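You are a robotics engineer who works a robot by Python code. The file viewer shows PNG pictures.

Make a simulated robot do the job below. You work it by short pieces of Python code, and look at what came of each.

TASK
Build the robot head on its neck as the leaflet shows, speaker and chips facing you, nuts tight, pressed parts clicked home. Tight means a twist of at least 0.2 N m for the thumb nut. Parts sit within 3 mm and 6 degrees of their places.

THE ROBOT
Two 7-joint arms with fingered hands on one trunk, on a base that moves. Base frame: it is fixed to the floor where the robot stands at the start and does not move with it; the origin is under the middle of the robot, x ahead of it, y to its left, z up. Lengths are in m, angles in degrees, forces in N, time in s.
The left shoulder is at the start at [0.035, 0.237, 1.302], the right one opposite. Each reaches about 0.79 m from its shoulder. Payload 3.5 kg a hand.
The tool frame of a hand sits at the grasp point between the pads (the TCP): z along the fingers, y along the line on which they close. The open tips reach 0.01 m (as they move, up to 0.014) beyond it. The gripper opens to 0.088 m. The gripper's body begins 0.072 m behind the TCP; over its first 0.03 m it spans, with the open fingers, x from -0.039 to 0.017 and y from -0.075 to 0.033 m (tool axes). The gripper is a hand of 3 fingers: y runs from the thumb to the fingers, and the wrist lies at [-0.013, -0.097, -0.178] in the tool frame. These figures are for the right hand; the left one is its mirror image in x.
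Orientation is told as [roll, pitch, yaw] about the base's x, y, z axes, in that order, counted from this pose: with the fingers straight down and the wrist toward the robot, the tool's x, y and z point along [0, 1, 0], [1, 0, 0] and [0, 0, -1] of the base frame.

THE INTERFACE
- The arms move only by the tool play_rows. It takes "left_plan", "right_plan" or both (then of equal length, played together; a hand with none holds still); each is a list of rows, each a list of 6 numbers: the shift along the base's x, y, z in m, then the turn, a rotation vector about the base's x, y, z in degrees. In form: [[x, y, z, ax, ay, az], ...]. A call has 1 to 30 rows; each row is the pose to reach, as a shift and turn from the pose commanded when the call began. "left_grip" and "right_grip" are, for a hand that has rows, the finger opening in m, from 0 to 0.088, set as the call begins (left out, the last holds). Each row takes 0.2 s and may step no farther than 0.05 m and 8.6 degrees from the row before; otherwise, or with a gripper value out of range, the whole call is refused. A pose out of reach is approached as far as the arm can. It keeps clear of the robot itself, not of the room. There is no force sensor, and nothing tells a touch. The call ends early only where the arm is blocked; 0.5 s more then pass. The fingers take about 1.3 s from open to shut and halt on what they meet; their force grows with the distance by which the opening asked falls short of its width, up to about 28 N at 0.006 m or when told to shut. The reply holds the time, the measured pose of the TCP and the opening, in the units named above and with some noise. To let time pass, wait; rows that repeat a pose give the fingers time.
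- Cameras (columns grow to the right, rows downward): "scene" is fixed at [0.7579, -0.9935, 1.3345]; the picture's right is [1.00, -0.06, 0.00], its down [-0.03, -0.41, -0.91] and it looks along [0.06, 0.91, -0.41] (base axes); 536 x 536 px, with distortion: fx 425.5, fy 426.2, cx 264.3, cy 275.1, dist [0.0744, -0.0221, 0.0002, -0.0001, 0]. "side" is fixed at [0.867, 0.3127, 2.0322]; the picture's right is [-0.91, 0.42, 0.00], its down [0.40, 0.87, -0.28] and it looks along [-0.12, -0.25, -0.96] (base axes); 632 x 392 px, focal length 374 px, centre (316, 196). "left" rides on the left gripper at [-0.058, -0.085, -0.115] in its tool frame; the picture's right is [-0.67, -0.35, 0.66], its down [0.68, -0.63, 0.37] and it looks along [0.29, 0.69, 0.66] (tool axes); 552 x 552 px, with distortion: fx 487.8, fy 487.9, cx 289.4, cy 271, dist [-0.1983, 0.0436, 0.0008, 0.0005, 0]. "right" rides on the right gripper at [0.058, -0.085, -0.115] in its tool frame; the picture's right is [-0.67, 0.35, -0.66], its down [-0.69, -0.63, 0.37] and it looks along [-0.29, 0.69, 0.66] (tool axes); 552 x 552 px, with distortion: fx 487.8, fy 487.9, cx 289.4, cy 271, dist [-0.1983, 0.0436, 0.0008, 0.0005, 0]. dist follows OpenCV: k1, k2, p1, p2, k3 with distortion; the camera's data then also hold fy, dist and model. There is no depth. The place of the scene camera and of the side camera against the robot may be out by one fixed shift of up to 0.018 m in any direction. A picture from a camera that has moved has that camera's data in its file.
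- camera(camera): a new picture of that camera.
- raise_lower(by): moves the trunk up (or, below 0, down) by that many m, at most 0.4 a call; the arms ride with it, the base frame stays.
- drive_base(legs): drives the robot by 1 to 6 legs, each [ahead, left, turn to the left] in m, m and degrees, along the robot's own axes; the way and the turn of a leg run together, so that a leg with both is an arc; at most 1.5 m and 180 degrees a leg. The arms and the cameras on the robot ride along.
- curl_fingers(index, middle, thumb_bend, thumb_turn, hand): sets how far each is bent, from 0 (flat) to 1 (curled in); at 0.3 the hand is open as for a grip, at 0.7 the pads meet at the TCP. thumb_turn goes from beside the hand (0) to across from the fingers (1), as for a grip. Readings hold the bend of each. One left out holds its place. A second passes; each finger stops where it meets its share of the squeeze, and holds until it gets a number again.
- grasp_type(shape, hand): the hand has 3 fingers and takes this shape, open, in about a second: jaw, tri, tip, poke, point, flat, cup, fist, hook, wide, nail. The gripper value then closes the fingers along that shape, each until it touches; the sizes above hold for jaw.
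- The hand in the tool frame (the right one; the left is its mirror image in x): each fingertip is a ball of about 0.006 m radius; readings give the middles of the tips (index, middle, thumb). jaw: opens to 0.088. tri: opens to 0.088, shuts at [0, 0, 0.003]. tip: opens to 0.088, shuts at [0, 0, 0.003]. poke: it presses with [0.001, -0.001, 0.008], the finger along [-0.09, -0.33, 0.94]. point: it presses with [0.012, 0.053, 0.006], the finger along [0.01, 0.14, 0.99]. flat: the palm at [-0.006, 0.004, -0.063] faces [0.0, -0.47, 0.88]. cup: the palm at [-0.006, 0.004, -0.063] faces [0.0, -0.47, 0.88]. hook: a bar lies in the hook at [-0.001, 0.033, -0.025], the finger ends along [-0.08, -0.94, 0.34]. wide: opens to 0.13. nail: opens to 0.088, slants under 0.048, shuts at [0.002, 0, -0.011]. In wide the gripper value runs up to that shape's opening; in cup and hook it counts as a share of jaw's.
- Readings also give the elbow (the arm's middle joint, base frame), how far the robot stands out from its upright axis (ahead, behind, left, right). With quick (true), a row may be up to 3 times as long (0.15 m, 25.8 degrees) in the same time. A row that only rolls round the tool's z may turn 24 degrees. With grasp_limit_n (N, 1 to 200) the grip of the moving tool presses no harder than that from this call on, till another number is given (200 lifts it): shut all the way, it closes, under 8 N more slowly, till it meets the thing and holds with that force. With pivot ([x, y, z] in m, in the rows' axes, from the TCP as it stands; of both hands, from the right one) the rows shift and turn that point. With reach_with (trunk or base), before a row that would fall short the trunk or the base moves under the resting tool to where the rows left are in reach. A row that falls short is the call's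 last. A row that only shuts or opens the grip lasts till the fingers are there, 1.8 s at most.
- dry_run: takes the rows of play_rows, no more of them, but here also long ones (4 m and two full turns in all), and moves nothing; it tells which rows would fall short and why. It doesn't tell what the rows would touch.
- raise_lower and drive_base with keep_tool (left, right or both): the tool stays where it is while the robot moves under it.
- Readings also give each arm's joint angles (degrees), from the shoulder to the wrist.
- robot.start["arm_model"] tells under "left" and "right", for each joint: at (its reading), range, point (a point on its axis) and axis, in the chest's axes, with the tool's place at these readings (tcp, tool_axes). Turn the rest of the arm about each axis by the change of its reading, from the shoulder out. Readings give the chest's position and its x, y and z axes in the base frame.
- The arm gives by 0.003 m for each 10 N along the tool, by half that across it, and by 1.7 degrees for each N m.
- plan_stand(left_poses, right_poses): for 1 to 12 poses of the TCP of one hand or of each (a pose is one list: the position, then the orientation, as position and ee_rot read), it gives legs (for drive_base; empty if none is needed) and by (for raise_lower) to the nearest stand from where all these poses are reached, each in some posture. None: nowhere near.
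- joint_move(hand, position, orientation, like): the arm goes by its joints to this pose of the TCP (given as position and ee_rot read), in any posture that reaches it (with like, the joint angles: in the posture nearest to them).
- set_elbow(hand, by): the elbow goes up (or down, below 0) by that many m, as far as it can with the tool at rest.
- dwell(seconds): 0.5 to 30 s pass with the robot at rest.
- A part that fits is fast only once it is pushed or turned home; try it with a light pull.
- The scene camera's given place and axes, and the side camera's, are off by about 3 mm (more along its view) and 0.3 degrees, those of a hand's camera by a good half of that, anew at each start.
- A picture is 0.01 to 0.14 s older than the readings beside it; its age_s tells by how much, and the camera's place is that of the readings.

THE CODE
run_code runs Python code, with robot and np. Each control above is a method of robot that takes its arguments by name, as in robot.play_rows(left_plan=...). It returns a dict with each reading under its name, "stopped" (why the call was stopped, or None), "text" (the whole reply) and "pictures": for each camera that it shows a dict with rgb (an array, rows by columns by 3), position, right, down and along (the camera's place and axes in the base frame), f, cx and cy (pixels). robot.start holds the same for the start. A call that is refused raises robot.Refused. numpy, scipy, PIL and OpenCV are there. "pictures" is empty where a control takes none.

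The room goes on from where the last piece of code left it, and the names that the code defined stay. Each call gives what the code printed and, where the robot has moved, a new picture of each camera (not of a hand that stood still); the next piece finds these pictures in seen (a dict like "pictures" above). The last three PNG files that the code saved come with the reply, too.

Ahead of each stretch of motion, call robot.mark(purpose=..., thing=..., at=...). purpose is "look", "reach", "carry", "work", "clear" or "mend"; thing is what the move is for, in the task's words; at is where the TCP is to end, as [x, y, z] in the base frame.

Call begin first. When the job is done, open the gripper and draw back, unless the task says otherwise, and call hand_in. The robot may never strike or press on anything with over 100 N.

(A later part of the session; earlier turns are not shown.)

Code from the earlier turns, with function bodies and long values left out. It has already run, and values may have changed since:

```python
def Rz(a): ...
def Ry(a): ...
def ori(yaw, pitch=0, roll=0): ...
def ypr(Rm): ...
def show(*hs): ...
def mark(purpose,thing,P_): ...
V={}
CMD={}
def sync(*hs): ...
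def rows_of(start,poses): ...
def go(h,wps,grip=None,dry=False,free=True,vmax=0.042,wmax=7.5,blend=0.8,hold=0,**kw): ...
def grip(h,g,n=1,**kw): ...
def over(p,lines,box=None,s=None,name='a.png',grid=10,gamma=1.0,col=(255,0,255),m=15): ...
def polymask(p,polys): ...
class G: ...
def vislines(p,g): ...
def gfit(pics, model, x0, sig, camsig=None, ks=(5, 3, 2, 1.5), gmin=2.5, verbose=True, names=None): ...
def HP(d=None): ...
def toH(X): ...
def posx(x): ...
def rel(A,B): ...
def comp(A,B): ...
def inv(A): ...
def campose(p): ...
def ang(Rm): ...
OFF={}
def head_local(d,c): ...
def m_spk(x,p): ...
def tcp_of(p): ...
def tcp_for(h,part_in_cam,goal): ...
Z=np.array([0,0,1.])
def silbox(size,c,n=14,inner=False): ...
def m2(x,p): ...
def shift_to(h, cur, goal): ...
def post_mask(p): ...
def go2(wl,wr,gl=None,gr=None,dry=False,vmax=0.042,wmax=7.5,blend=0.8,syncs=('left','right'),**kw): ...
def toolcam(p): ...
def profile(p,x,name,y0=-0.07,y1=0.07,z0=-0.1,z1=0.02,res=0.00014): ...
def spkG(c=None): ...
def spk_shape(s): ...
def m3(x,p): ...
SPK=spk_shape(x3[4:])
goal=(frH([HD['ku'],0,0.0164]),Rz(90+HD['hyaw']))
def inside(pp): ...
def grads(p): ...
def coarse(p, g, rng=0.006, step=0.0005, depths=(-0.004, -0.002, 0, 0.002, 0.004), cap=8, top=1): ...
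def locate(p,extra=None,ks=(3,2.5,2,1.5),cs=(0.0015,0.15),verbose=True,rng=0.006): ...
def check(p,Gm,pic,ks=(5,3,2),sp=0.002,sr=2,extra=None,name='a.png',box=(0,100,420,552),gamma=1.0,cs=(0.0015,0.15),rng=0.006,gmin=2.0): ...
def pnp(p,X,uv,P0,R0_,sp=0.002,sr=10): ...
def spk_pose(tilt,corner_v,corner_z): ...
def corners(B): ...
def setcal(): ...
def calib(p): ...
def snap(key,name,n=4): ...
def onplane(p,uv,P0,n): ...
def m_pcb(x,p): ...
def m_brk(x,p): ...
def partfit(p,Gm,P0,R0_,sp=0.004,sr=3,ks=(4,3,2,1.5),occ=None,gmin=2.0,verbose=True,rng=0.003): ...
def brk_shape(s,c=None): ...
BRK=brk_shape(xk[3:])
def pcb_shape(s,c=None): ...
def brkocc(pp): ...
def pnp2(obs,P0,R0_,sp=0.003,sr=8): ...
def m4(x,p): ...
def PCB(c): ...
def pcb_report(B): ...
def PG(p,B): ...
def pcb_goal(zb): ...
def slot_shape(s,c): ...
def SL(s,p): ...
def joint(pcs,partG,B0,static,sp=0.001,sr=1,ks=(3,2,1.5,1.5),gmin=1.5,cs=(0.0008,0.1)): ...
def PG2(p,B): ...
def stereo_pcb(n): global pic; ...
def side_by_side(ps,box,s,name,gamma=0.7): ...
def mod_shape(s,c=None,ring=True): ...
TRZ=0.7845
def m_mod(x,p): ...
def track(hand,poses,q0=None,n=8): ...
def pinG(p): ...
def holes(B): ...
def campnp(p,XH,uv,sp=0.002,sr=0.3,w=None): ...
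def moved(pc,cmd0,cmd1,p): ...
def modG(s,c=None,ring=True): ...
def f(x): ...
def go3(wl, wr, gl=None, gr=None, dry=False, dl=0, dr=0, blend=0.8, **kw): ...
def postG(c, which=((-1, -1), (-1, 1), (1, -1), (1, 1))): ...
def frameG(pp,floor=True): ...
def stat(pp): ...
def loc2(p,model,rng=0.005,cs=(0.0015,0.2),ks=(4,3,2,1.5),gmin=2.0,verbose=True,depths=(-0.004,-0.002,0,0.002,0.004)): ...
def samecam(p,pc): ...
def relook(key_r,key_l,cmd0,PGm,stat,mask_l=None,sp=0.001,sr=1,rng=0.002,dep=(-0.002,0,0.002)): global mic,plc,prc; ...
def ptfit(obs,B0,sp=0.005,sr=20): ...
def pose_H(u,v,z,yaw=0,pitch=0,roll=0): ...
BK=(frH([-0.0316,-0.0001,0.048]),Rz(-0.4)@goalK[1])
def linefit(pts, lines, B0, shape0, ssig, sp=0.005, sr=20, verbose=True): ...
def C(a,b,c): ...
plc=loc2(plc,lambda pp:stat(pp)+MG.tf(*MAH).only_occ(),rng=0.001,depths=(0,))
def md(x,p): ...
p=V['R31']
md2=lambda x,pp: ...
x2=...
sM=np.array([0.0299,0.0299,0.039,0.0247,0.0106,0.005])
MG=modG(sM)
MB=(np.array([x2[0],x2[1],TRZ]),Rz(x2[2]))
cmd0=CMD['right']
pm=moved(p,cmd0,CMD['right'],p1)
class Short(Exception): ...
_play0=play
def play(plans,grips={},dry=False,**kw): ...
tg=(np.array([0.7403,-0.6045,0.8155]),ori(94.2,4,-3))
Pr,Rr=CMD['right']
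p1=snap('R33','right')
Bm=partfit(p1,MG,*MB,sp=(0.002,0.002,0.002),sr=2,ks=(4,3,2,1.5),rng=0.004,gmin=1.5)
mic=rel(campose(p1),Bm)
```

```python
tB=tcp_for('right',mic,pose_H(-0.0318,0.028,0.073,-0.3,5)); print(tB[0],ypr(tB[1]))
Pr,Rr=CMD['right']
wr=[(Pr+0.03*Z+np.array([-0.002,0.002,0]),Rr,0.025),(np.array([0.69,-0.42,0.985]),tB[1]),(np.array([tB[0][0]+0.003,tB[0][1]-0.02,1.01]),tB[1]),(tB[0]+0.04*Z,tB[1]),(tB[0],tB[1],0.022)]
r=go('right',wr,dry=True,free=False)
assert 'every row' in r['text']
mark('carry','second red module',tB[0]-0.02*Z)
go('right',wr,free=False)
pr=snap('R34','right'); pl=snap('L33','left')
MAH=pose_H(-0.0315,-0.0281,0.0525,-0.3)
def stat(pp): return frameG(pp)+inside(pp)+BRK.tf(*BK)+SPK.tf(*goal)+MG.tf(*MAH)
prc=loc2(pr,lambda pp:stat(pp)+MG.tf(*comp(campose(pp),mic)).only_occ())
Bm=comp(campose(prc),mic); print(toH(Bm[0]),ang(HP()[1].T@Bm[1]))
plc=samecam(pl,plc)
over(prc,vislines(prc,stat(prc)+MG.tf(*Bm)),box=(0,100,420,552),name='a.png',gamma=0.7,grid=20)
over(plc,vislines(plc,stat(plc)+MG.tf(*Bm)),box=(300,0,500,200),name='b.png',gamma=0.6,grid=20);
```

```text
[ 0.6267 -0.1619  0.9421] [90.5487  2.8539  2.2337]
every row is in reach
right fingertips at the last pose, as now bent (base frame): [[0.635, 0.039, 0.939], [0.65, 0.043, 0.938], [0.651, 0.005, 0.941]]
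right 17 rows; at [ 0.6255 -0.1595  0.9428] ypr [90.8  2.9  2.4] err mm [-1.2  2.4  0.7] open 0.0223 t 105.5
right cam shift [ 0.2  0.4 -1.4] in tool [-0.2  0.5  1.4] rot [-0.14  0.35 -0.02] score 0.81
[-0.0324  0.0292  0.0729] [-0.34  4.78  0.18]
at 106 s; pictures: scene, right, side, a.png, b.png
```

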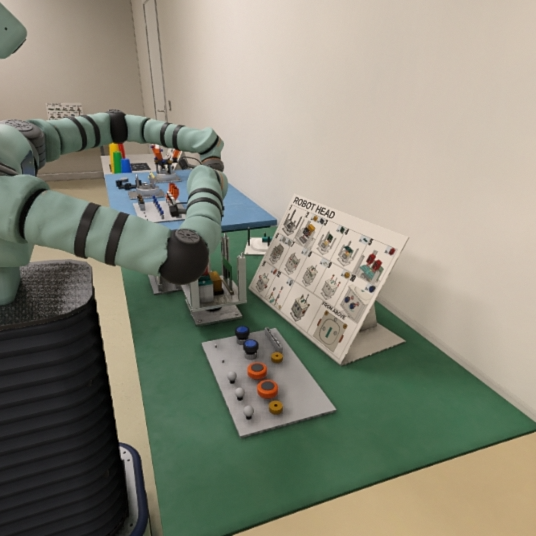

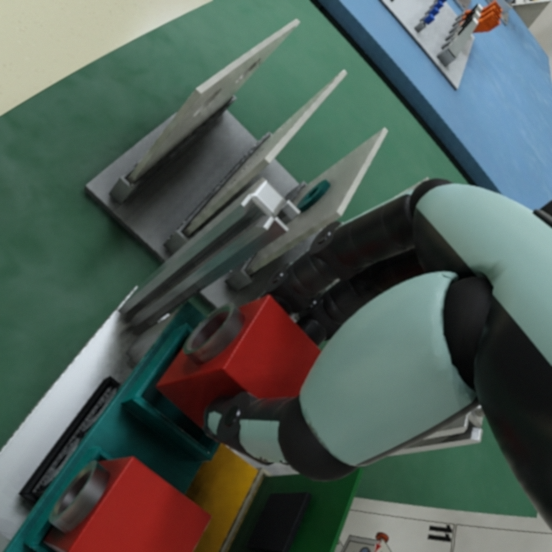

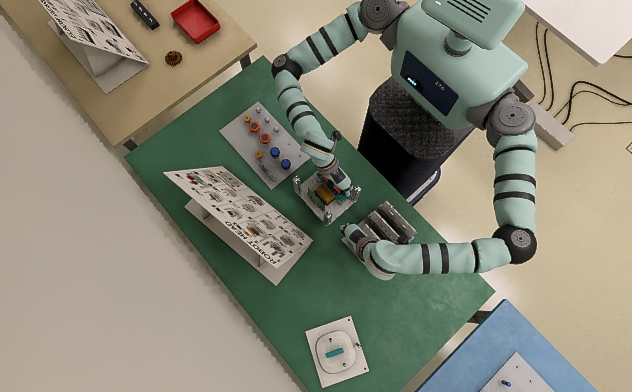

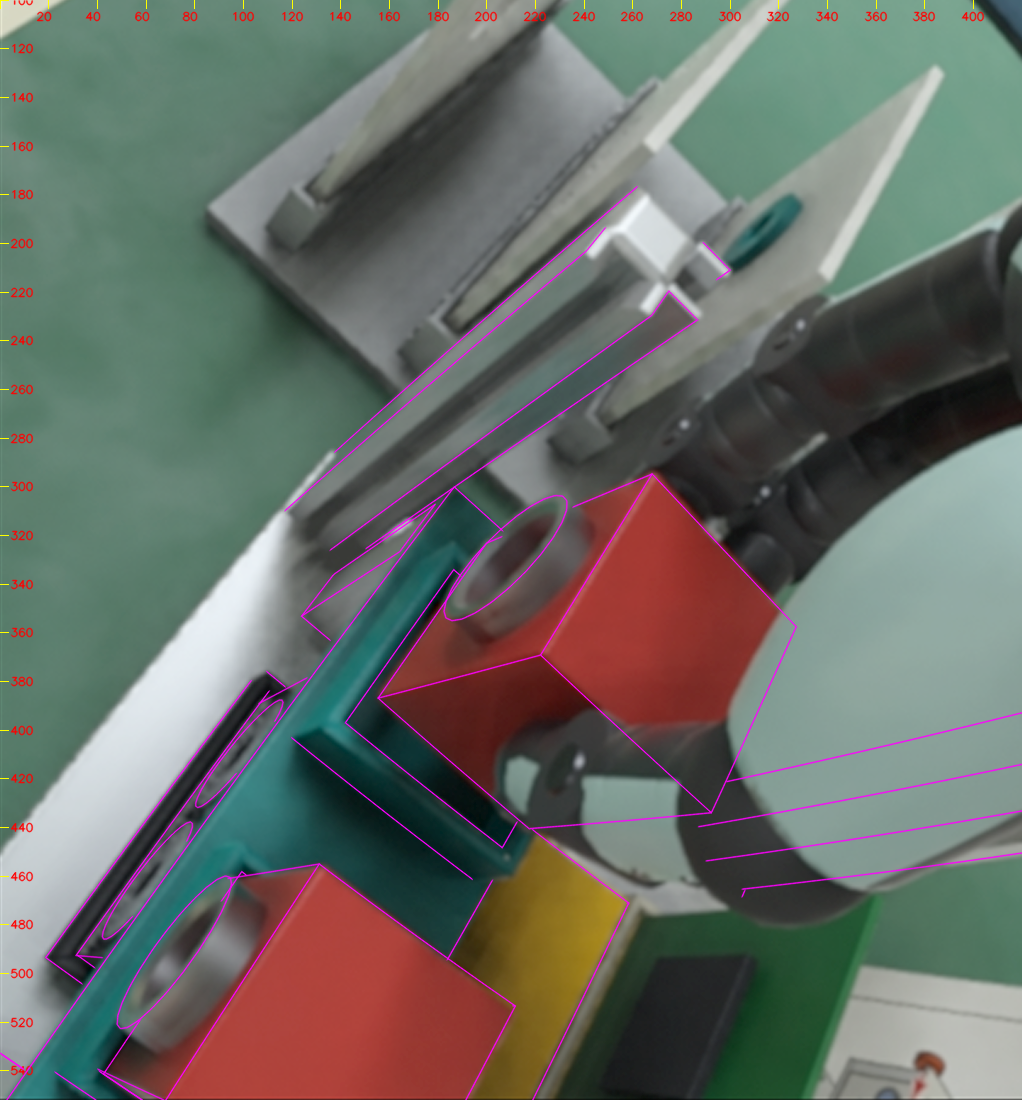

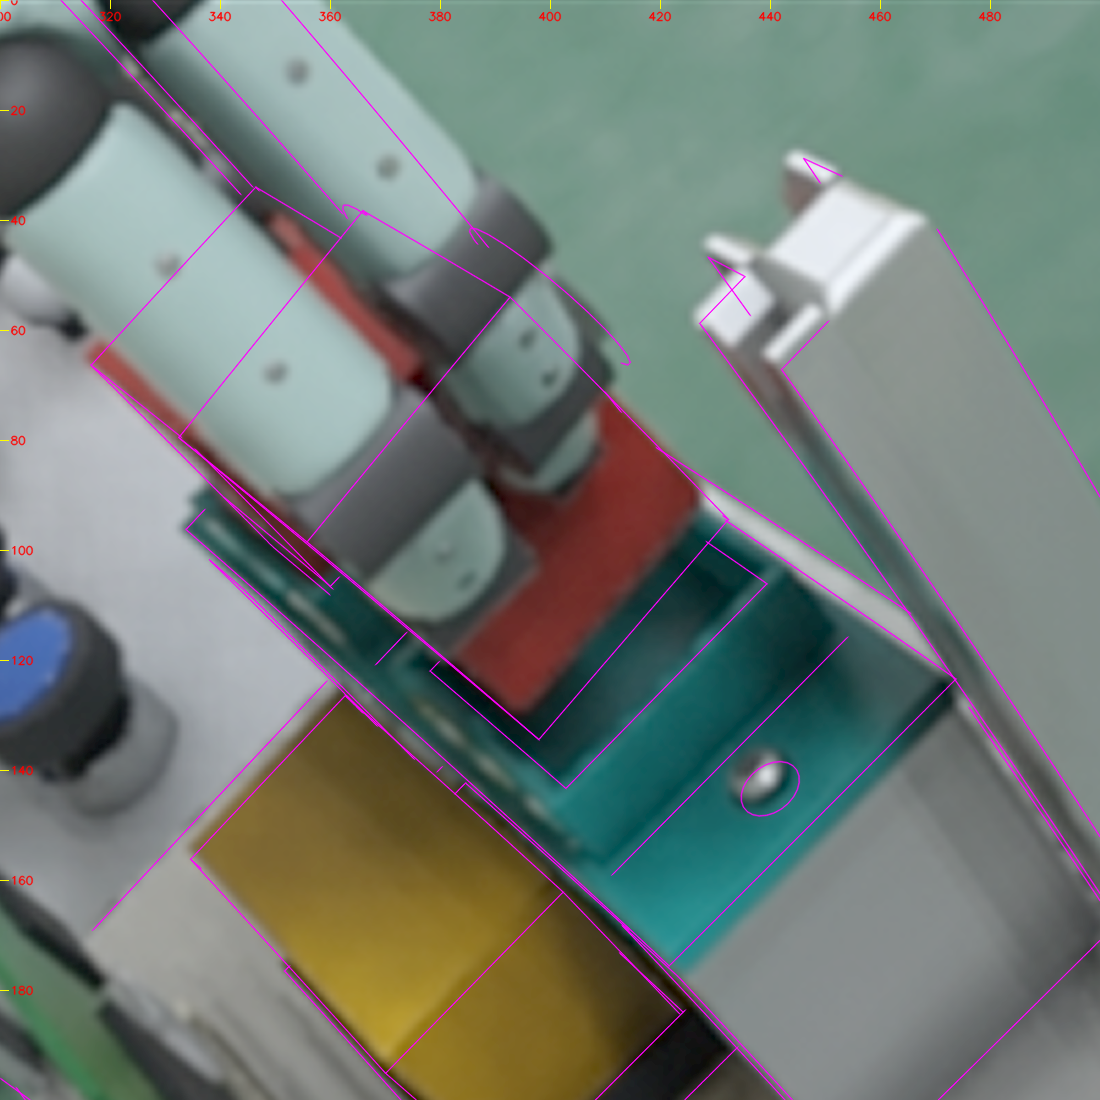

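```python
plc['mask']=polymask(plc,[[(290,0),(372,0),(402,45),(412,68),(398,106),(378,120),(352,88),(300,50)]])
plc=loc2(plc,lambda pp:stat(pp)+MG.tf(*Bm).only_occ(),rng=0.002,depths=(-0.001,0,0.001))
pts=[(prc,C(-1,1,1),(268,294.5)),(prc,C(-1,-1,1),(222.3,369)),(prc,C(-1,-1,0),(156,387)),(plc,C(1,1,0),(394.5,129.7)),(plc,C(-1,1,0),(428,90))]
Bm,s_=linefit(pts,[(plc,C(-1,1,0),C(-1,1,1),(411,70)),(plc,C(1,1,0),C(1,1,1),(382,119.5))],Bm,sM[:3],[0.0002,0.0002,0.0005])
print(toH(Bm[0]),ang(HP()[1].T@Bm[1]),s_)
def md(x,p):
    return frameG(p)+inside(p)+SPK.tf(*goal)+MG.tf(*MAH)+BRK.tf(BK[0]+x[6:9],Rz(x[9])@BK[1])+MG.tf(Bm[0]+x[:3],posx(x)[1]@Bm[1])
x,cc=gfit([prc,plc],md,np.zeros(10),np.r_[[0.001]*3,[1]*3,0.0005,0.0005,0.0005,0.3],camsig=[(0.0005,0.1)]*2,ks=(2.5,2,1.5),gmin=1.5)
prc,plc=cc; Bm=(Bm[0]+x[:3],posx(x)[1]@Bm[1]); print(toH(Bm[0]),ang(HP()[1].T@Bm[1]))
BK2=(BK[0]+x[6:9],Rz(x[9])@BK[1]); print('pocket',toH(BK2[0]+BK2[1]@np.array([0,-0.028,0])),ang(HP()[1].T@BK2[1]))
x[:6]=0
over(prc,vislines(prc,md(x,prc)),box=(100,270,300,480),name='a.png',gamma=0.6,grid=20)
over(plc,vislines(plc,md(x,plc)),box=(350,50,470,170),name='b.png',gamma=0.6,grid=20);
```

```text
left cam shift [-0.6  0.8 -0.4] in tool [-0.6 -0.8  0.4] rot [-0.07 -0.11  0.  ] score 0.86
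res [ 0.3 -0.6 -0.2  0.2 -0.2  0.3 -0.3  0.1  0.8 -0.2  0.9 -0.2]
[-0.0327  0.0281  0.0753] [-0.19  4.41  0.29] [0.0299 0.0297 0.0385]
fit [-0.0002 -0.0002 -0.0007 -0.4905  0.2098 -1.0693  0.0002  0.     -0.0001 -0.0126] sd [0.0001 0.0001 0.0001 0.1614 0.1008 0.1264 0.     0.0001 0.0001 0.0704]
[(375, 0.36), (557, 0.46)]
  cam 0 [-0.1 -0.1  0.1] [ 0.01 -0.02 -0.03]
  cam 1 [-0.  0. -0.] [-0.   -0.01  0.  ]
[-0.0329  0.0279  0.0746] [-1.3   4.62 -0.2 ]
pocket [-0.0312  0.0279  0.0479] [179.59   0.     0.  ]
at 106 s; pictures: a.png, b.png
```

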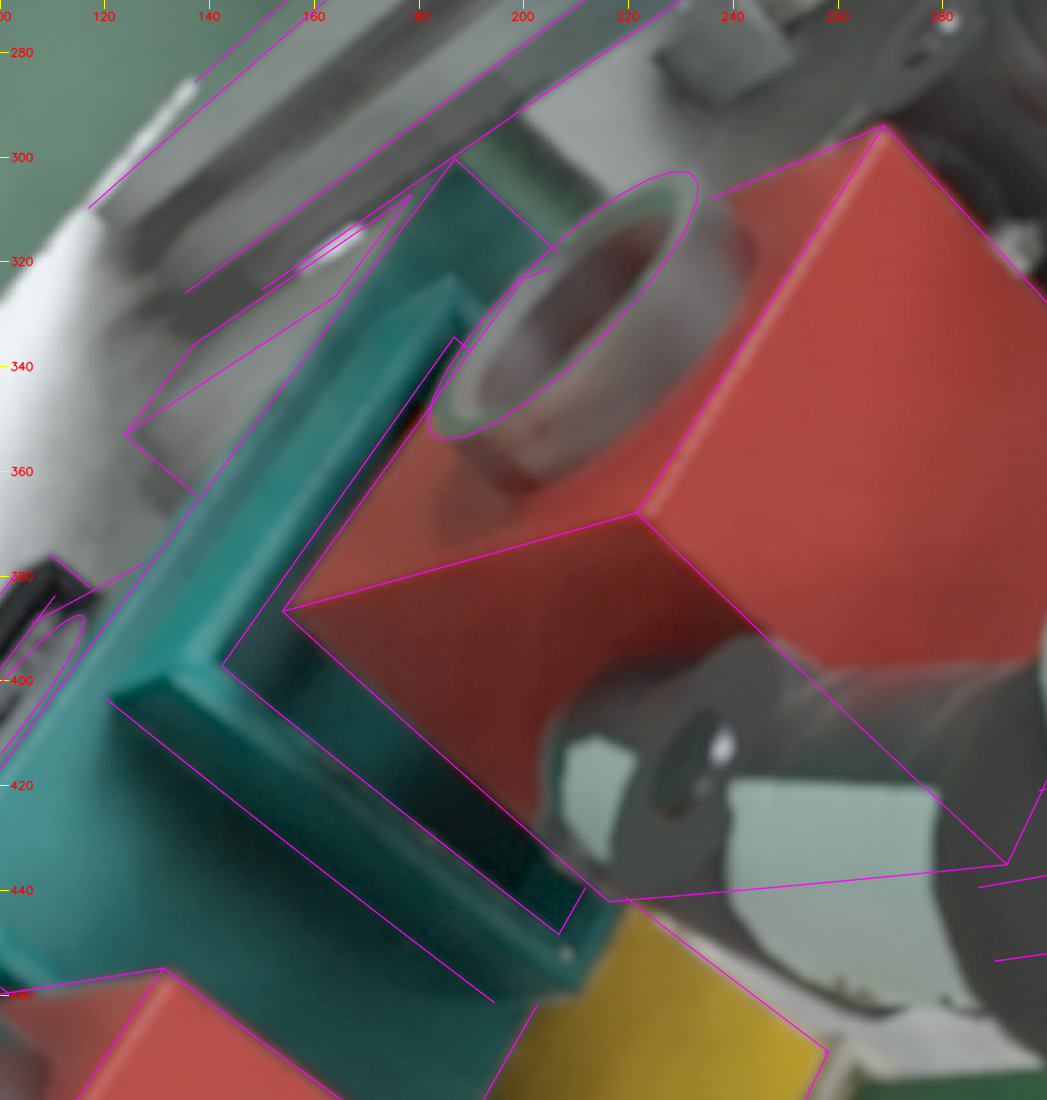

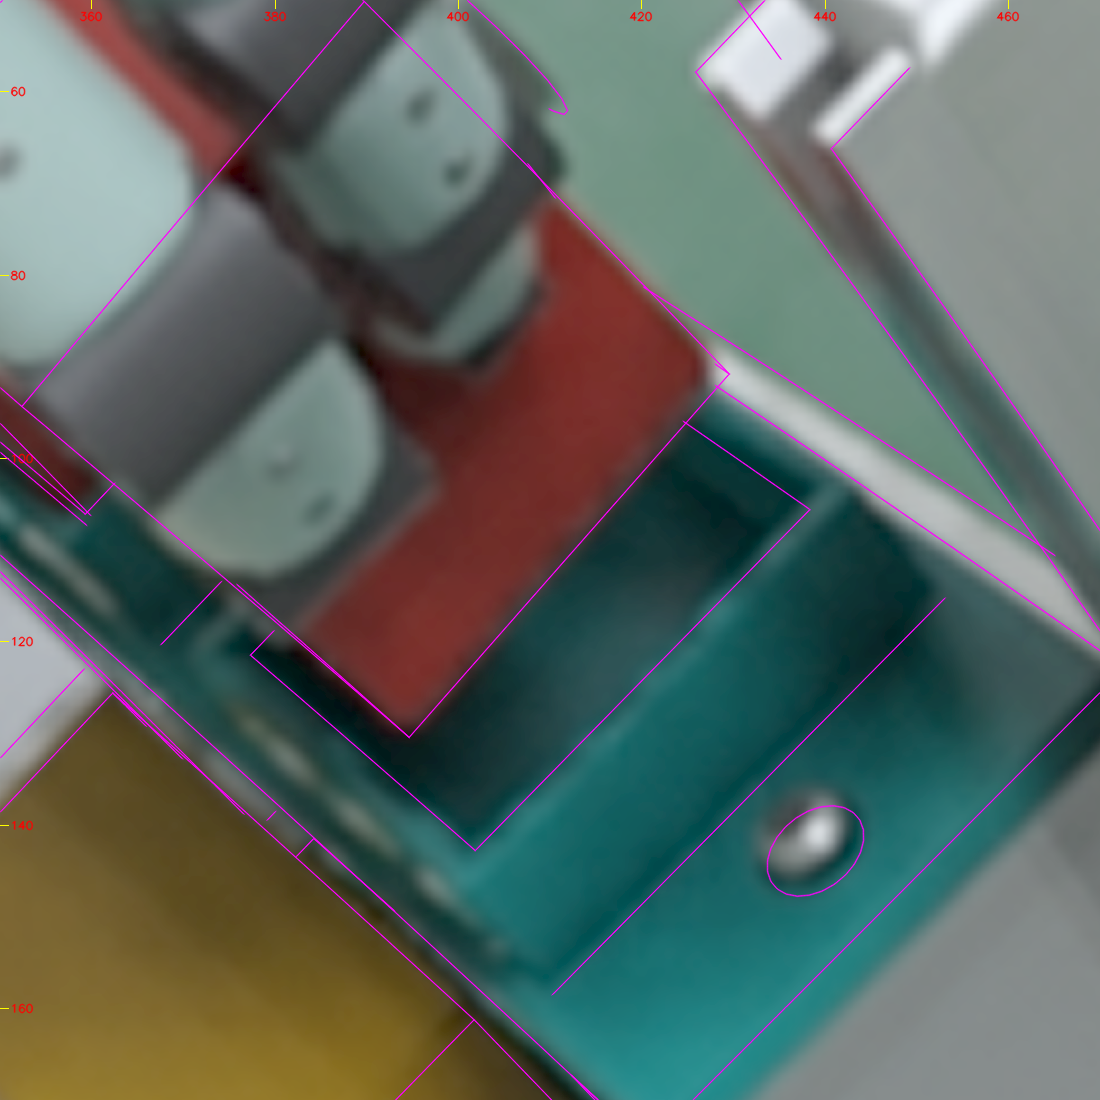

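```python
Bm=(Bm[0],Rz(0.5)@Bm[1]); mic=rel(campose(prc),Bm); BK=BK2
seq=[pose_H(-0.0324,0.0279,0.071,-0.4,5.5),pose_H(-0.0320,0.0279,0.0662,-0.4,6.5),pose_H(-0.0318,0.0279,0.0630,-0.4,6.5),pose_H(-0.0307,0.0279,0.0624,-0.4,5.5),pose_H(-0.0307,0.0279,0.0607,-0.4,3),pose_H(-0.0309,0.0279,0.0585,-0.4,1)]
ps=[shift_to('right',Bm,s) for s in seq]
cmd0=CMD['right']
play({'right':ps}); show()
Bm=relook('R35','L34',cmd0,MG,stat,[[(300,0),(385,10),(412,60),(422,85),(408,122),(388,134),(360,102),(310,62)]],rng=0.002)
over(prc,vislines(prc,stat(prc)+MG.tf(*Bm)),box=(100,250,340,480),name='a.png',gamma=0.6,grid=20)
over(plc,vislines(plc,stat(plc)+MG.tf(*Bm)),box=(330,40,470,170),name='b.png',gamma=0.6,grid=20);
```

```text
left [ 0.7152 -0.0143  0.9884] ypr [-90.    0.1  -0.2] open 0.0266 q [86.2, 63.3, -78.6, 86.8, 146.9, -71.0, -40.4] elb [0.49  0.243 1.202]
right [ 0.6259 -0.1591  0.9269] ypr [91.   2.6 -1.3] open 0.0223 q [65.5, 34.0, -54.1, 102.4, 101.3, -81.9, 4.9] elb [ 0.529 -0.514  1.062]
t 107.1 base [ 0.1955 -0.1846] 0.6 chest [ 0.2038 -0.1849  1.1695]
right cam shift [ 0.7 -0.6  0.9] in tool [-0.7 -0.7 -0.8] rot [0.07 0.05 0.14] score 0.81
by the hand [-0.0303  0.0275  0.0595] [-0.46  1.09  0.12]
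left cam shift [-0.1 -0.  -0.1] in tool [-0.1  0.   0.1] rot [ 0.01  0.   -0.05] score 0.86
fit [-0.0001  0.0009 -0.0016 -0.0893  1.2916 -0.2244] sd [0.0001 0.0002 0.0002 0.2859 0.1346 0.1804]
[(338, 0.31), (512, 0.48)]
  cam 0 [ 0. -0. -0.] [ 0.01  0.01 -0.  ]
  cam 1 [-0.2 -0.1 -0. ] [ 0.   -0.02  0.02]
part in H [-0.0304  0.0284  0.0578] [-0.69  2.38  0.02]
at 107 s; pictures: scene, right, side, a.png, b.png
```

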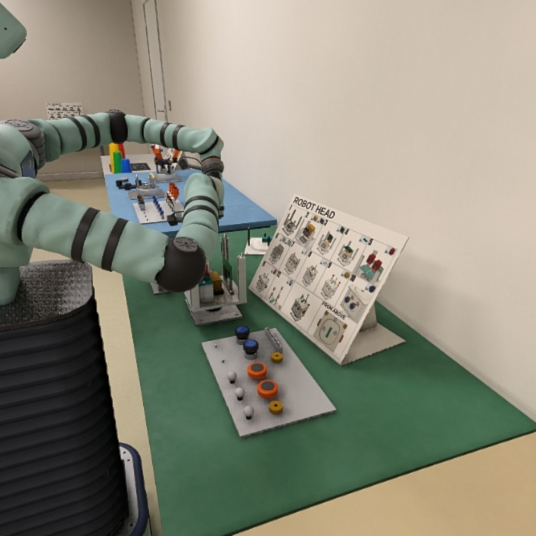

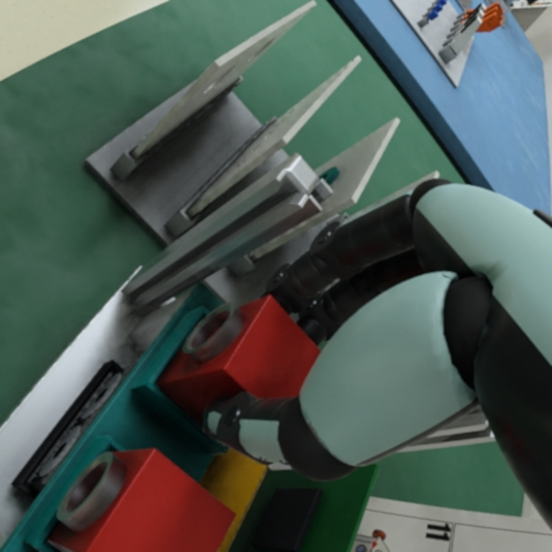

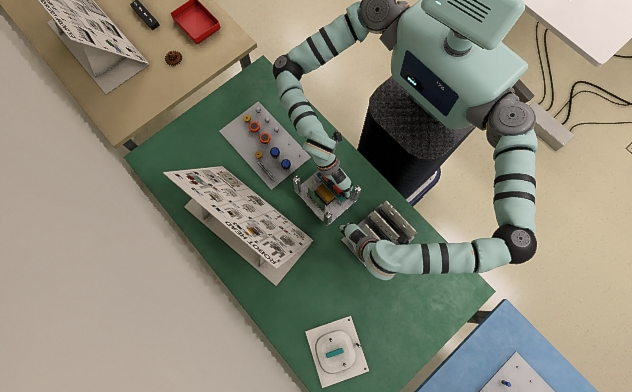

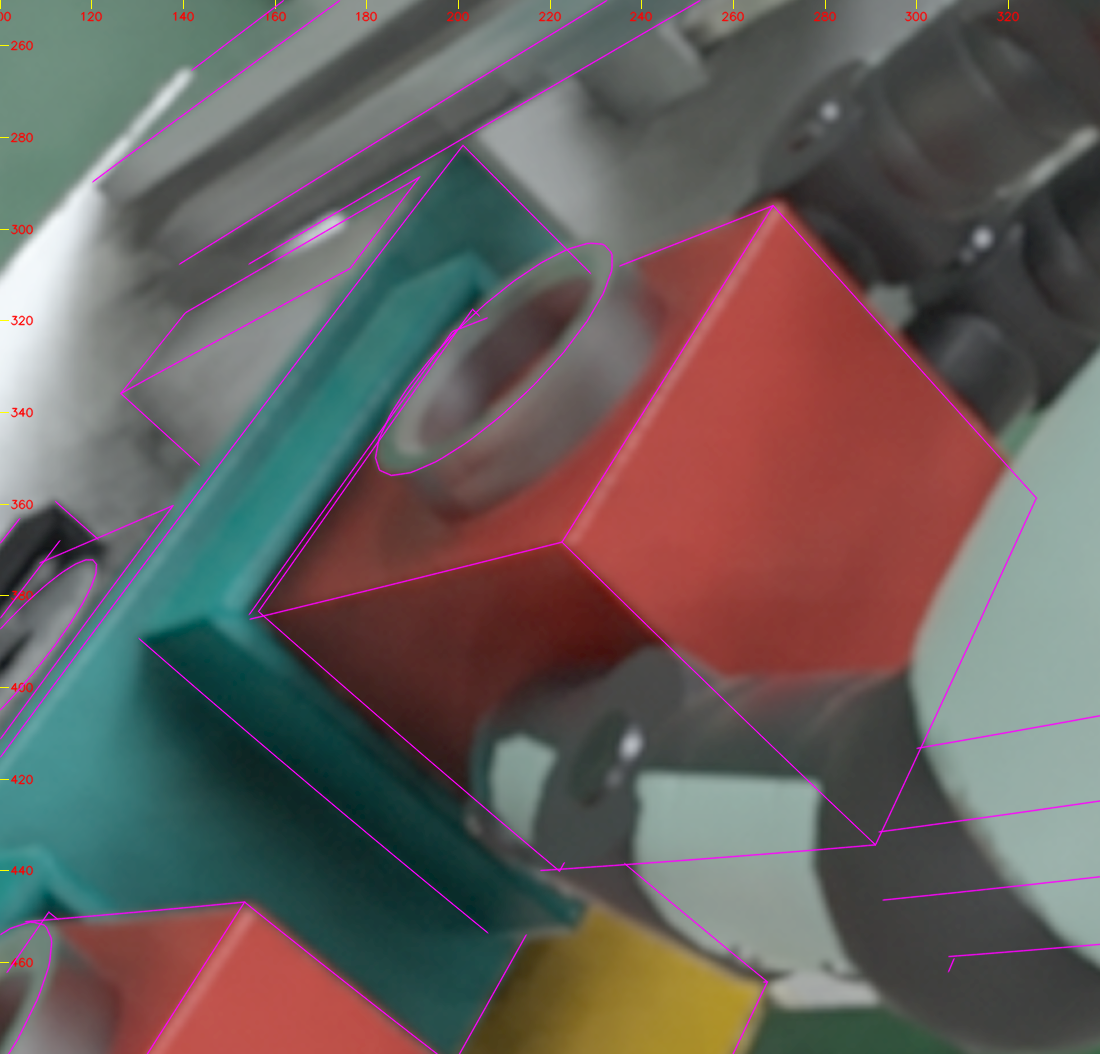

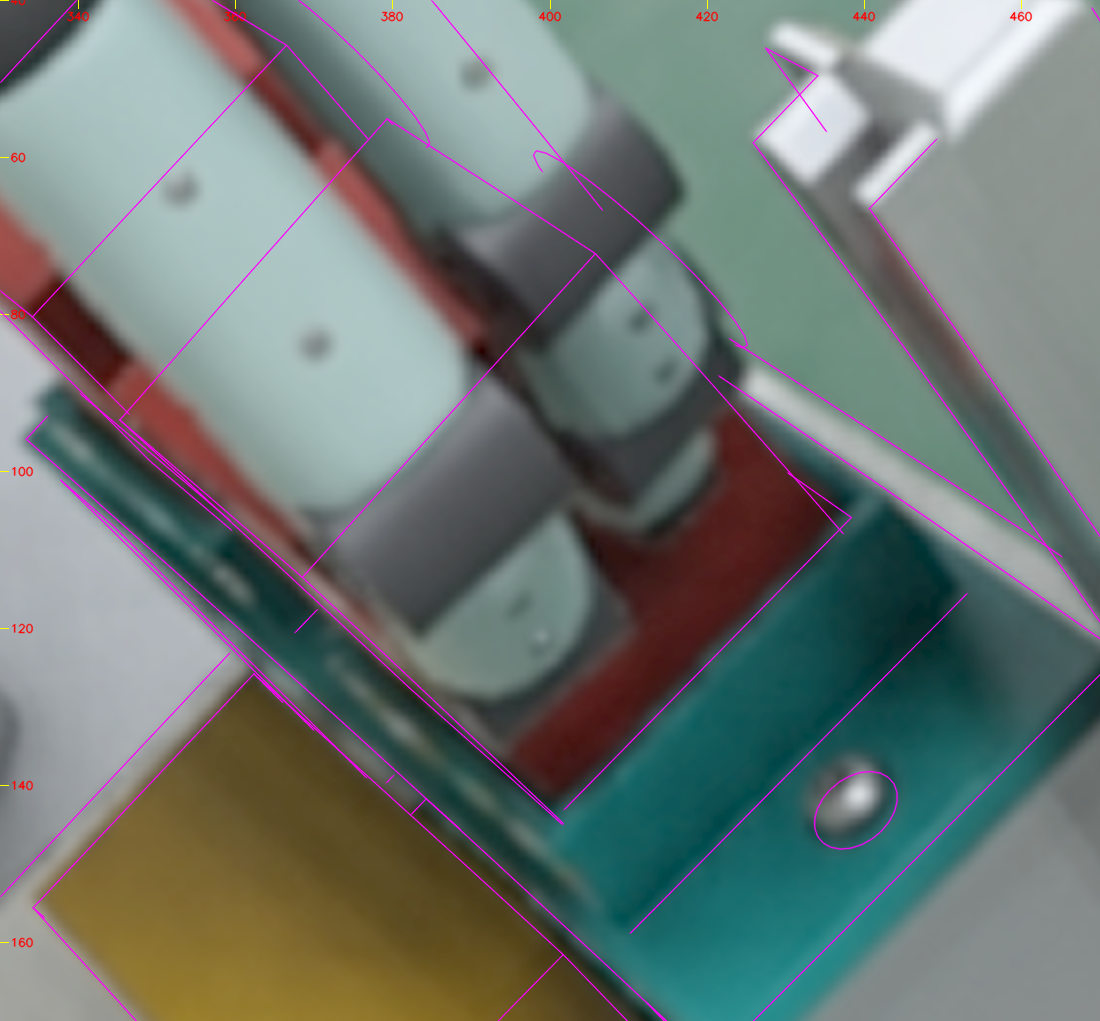

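```python
cur=pose_H(-0.0304,0.0279,0.0588,-0.5,1.5)
ps=[shift_to('right',cur,s) for s in(pose_H(-0.0307,0.0279,0.0565,-0.4,0.6),pose_H(-0.0309,0.0279,0.0535,-0.4,0.1),pose_H(-0.0310,0.0279,0.0515,-0.4,0))]
cmd0=CMD['right']
play({'right':ps}); show()
Bm=relook('R36','L35',cmd0,MG,stat,[[(300,0),(390,15),(418,66),(428,92),(414,128),(394,140),(366,108),(315,68)]],rng=0.002)
MBH=pose_H(-0.0312,0.0279,0.0525,-0.4)
over(prc,vislines(prc,stat(prc)+MG.tf(*MBH)),box=(100,250,340,480),name='a.png',gamma=0.6,grid=20)
over(plc,vislines(plc,stat(plc)+MG.tf(*MBH)),box=(330,40,470,170),name='b.png',gamma=0.6,grid=20);
```

```text
left [ 0.7153 -0.0143  0.9885] ypr [-90.    0.1  -0.2] open 0.0266 q [86.2, 63.3, -78.6, 86.8, 146.8, -71.0, -40.4] elb [0.491 0.245 1.206]
right [ 0.6257 -0.1608  0.9209] ypr [90.9  2.7 -2.7] open 0.0218 q [64.5, 33.9, -54.5, 103.4, 98.7, -81.1, 4.8] elb [ 0.524 -0.513  1.055]
t 108.0 base [ 0.1955 -0.1846] 0.6 chest [ 0.2039 -0.1849  1.1696]
right cam shift [-0.   0.5  0.7] in tool [-0.   0.4 -0.7] rot [-0.11 -0.06 -0.01] score 0.82
by the hand [-0.0309  0.0276  0.0527] [-0.41 -0.42  0.01]
left cam shift [ 0.3 -0.2  0.1] in tool [ 0.3  0.2 -0.1] rot [-0.    0.01  0.03] score 0.85
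fit [ 0.0001  0.0004 -0.      0.3171 -0.0062 -0.3976] sd [0.0001 0.0002 0.0002 0.3071 0.2389 0.2111]
[(343, 0.38), (494, 0.45)]
  cam 0 [0. 0. 0.] [-0.01  0.   -0.  ]
  cam 1 [-0. -0.  0.] [ 0. -0.  0.]
part in H [-0.0307  0.028   0.0527] [-0.81 -0.42  0.32]
at 108 s; pictures: scene, right, side, a.png, b.png
```

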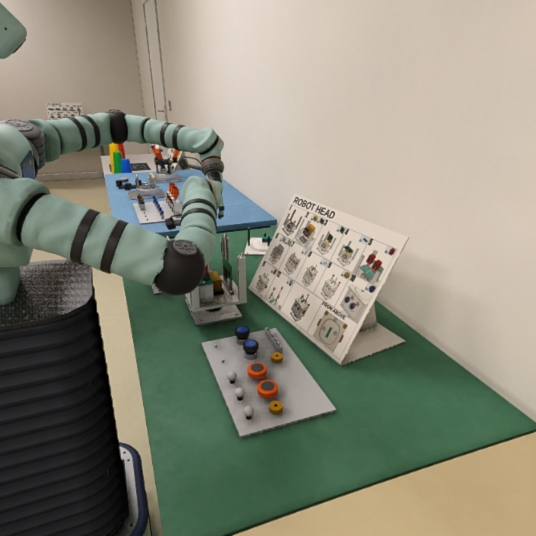

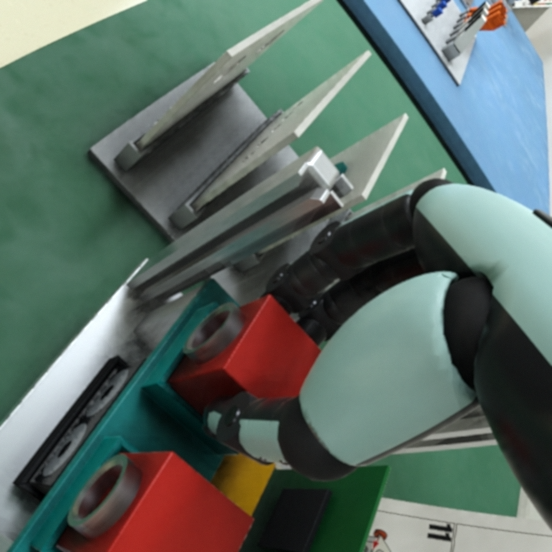

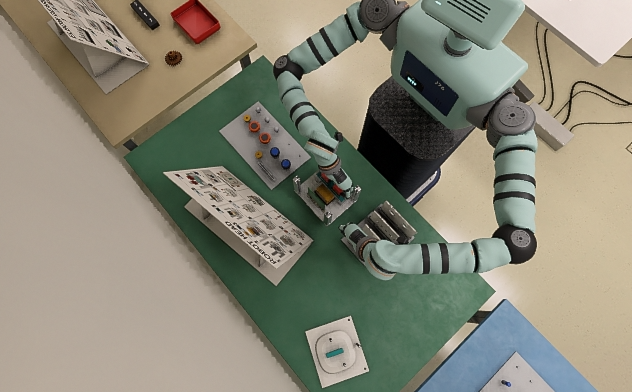

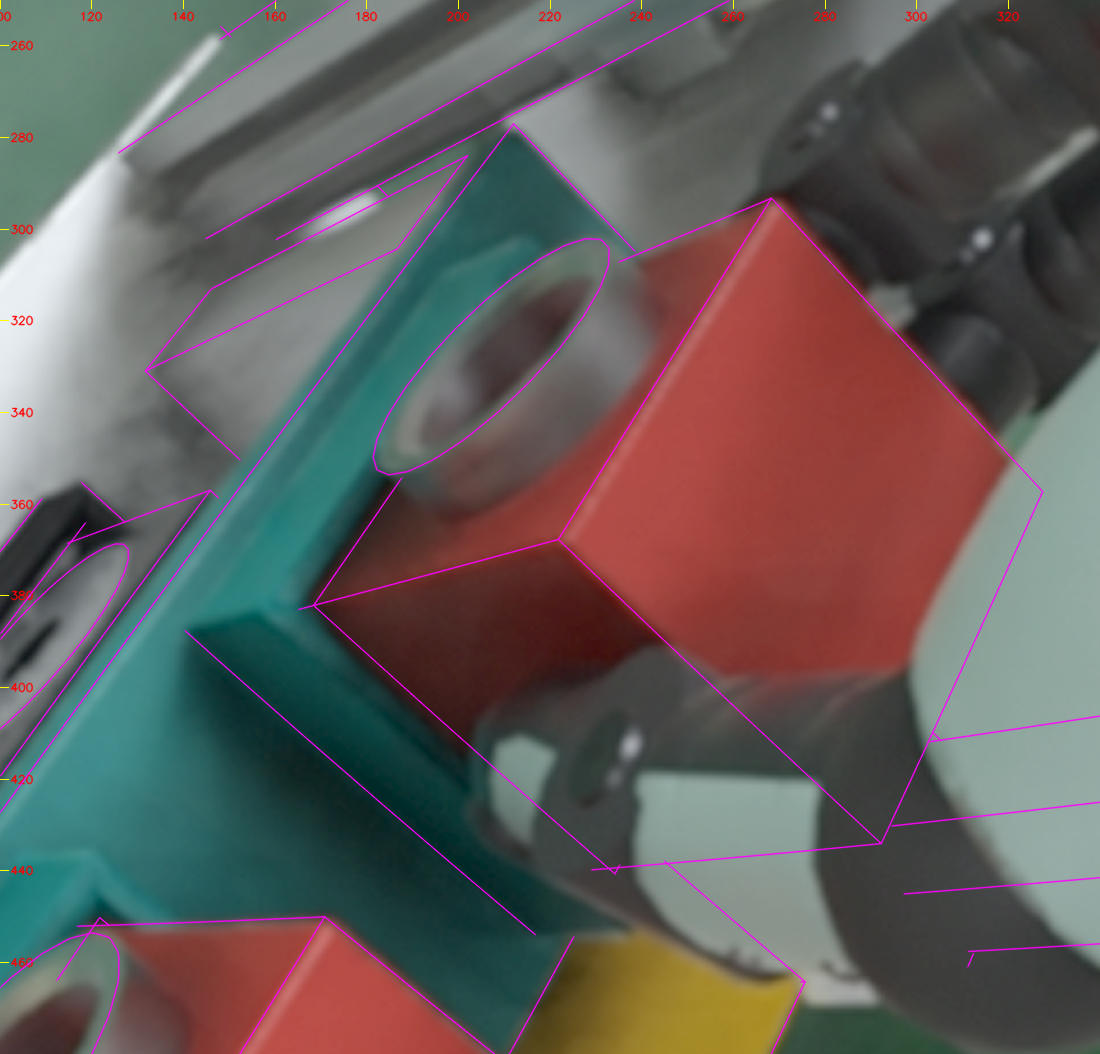

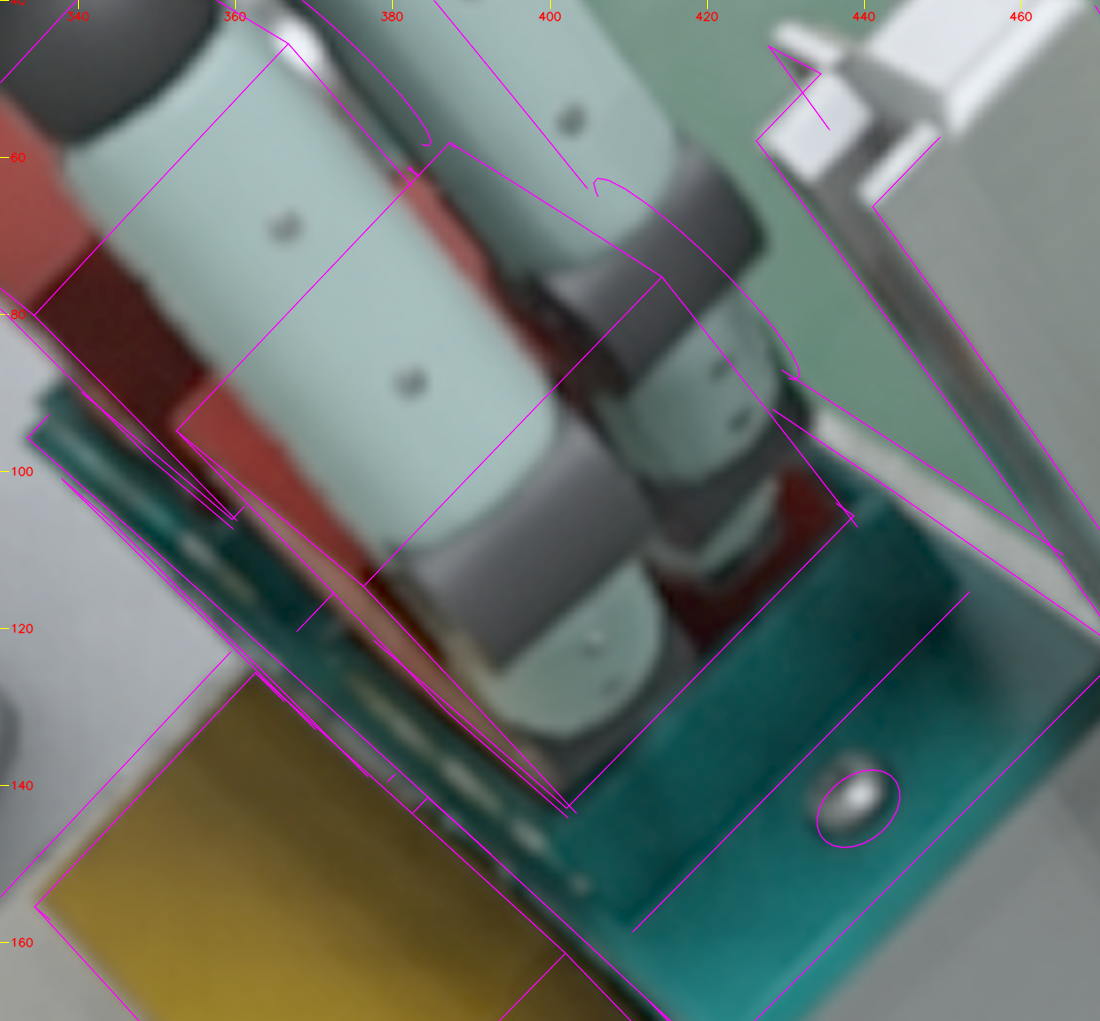

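```python
def stat0(pp): return frameG(pp)+inside(pp)+BRK.tf(*BK)+SPK.tf(*goal)
def stat(pp): return stat0(pp)+MG.tf(*MAH)+MG.tf(*MBH)
V['R36c']=prc; V['L35c']=plc
V['R26c']=loc2(calib(V['R26']),lambda pp:stat0(pp)+MG.tf(*pose_H(-0.031,-0.027,0.077)).only_occ())
V['R29c']=loc2(calib(V['R29']),lambda pp:stat0(pp)+MG.tf(*pose_H(-0.031,-0.028,0.058,0,-7)).only_occ())
V['R34c']=loc2(V['R34'],lambda pp:stat0(pp)+MG.tf(*MAH)+MG.tf(*pose_H(-0.0328,0.028,0.075,0,5)).only_occ())
def panelG(w,h,t=0.004,c=None):
    return G().box([-t/2,-w/2,0],[t/2,w/2,h],n=(3,16,16))
PN={'face':[0.542,0.031,0.788,0,0,0.136],'back':[0.592,0.031,0.788,0,0,0.136],'s1':[0.642,0.031,0.788,0,0,0.110],'s2':[0.692,0.031,0.788,0,0,0.110]}
def rackG(PN,h=0.112):
    g=G()
    for k,x in PN.items(): g=g+panelG(x[5],h).tf(np.array(x[:3]),Rz(x[3])@Ry(x[4]))
    return g
over(V['R34c'],vislines(V['R34c'],rackG(PN)+frameG(V['R34c']).only_occ()),box=(70,0,450,320),name='a.png',gamma=0.9,grid=20)
over(V['R29c'],vislines(V['R29c'],rackG(PN)+frameG(V['R29c']).only_occ()),box=(130,0,480,280),name='b.png',gamma=0.9,grid=20)
over(plc,vislines(plc,rackG(PN)),box=(400,230,552,552),name='c.png',gamma=0.9,grid=20);
```

```text
right cam shift [-0.7 -0.2 -0.1] in tool [ 0.7 -0.1  0.1] rot [0.03 0.18 0.02] score 0.83
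right cam shift [-0.9  0.8 -0.6] in tool [1.  0.8 0.4] rot [-0.17  0.25 -0.03] score 0.83
right cam shift [ 0.1  0.5 -1.3] in tool [-0.2  0.5  1.3] rot [-0.17  0.34 -0.01] score 0.81
at 108 s; pictures: a.png, b.png, c.png
```

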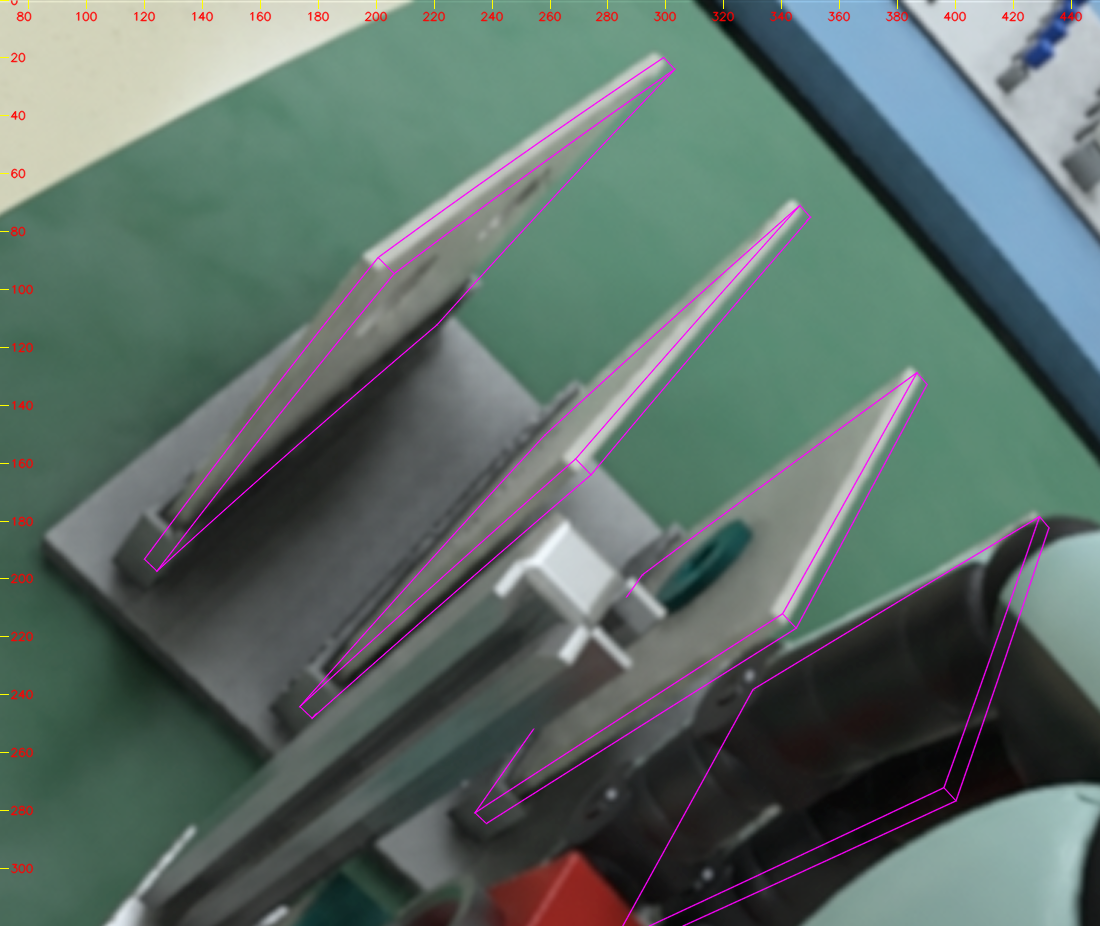

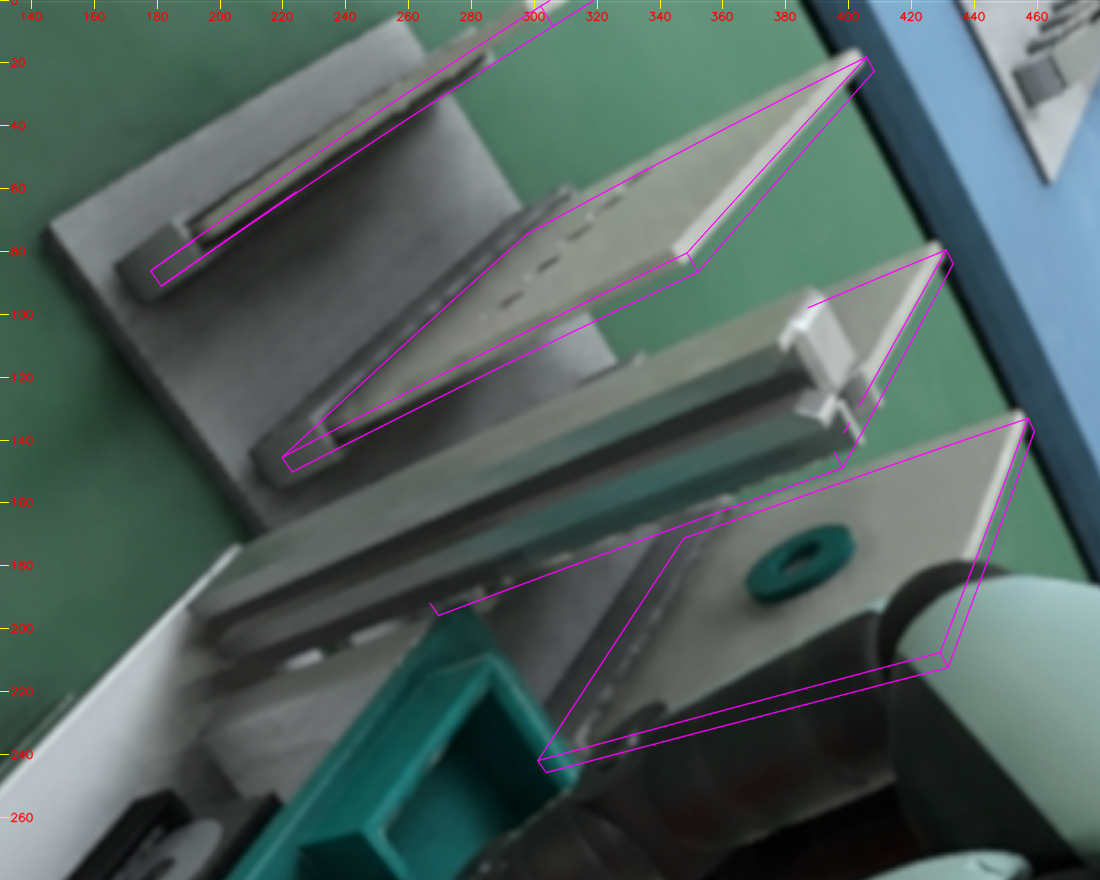

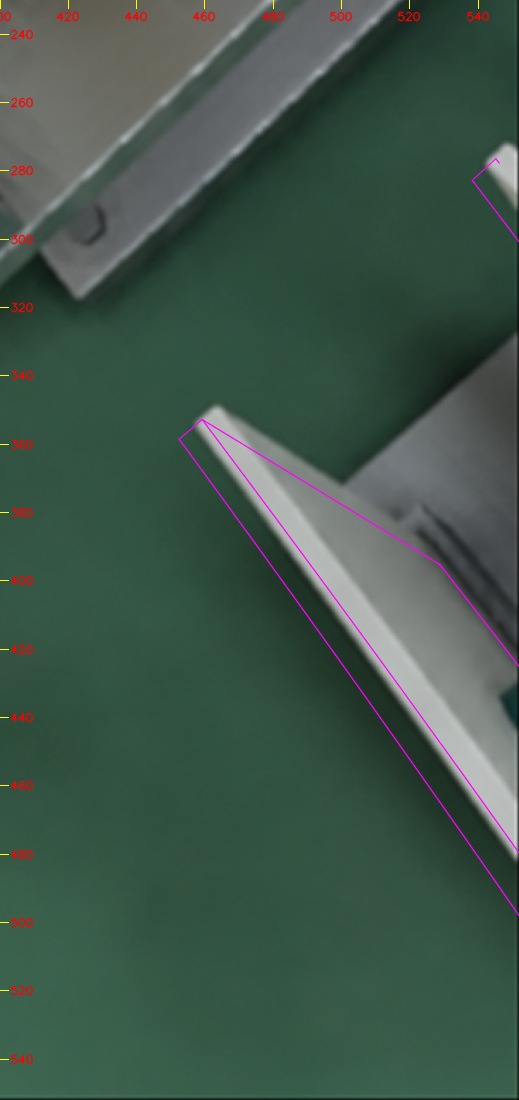

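```python
names=['face','back','s1','s2']
def rack_md(x,p):
    g=frameG(p).only_occ()+BRK.tf(*BK).only_occ(); zt,t,w1,w2=x[16:20]
    for i in range(4):
        u,v,yw,ti=x[4*i:4*i+4]; w_=w1 if i<2 else w2; gg=G(); H_=0.096
        for a in(-1,1):
            gg.line([a*t/2,-w_/2,0],[a*t/2,w_/2,0],n=20)
            for b in(-1,1): gg.line([a*t/2,b*w_/2,0],[a*t/2,b*w_/2,-H_],n=16)
        for b in(-1,1): gg.line([-t/2,b*w_/2,0],[t/2,b*w_/2,0],n=3)
        gg.occ([-t/2+1e-4,-w_/2+1e-4,-0.112],[t/2-1e-4,w_/2-1e-4,-1e-4])
        g=g+gg.tf(np.array([u,v,zt]),Rz(yw)@Ry(ti))
    return g
x0=np.r_[np.concatenate([[0.5395+0.05*i,0.031,0.2,0] for i in range(4)]),0.9,0.0035,0.136,0.110]
sg=np.r_[np.tile([0.001,0.002,0.5,1],4),0.002,0.0005,0.002,0.002]
pics=[V['R26c'],V['R29c'],V['R34c'],V['R36c'],V['L35c']]
xr,cc=gfit(pics,rack_md,x0,sg,camsig=[(0.0004,0.1)]*5,ks=(3,2.5,2,1.5,1.5),gmin=2,verbose=False)
print(xr[:16].reshape(4,4).round(4),xr[16:].round(4))
over(cc[2],vislines(cc[2],rack_md(xr,cc[2])),box=(70,0,450,320),name='a.png',gamma=0.9,grid=20)
over(cc[0],vislines(cc[0],rack_md(xr,cc[0])),box=(130,0,480,280),name='b.png',gamma=0.9,grid=20)
over(cc[4],vislines(cc[4],rack_md(xr,cc[4])),box=(400,260,552,500),name='c.png',gamma=0.9,grid=20);
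```

```text
[[ 0.5392  0.0302  0.2942 -0.367 ]
 [ 0.5894  0.0303  0.2575  0.0029]
 [ 0.6394  0.0305  0.1225 -0.0642]
 [ 0.6894  0.0308  0.2287 -0.3323]] [0.8989 0.004  0.1382 0.112 ]
at 108 s; pictures: a.png, b.png, c.png
```

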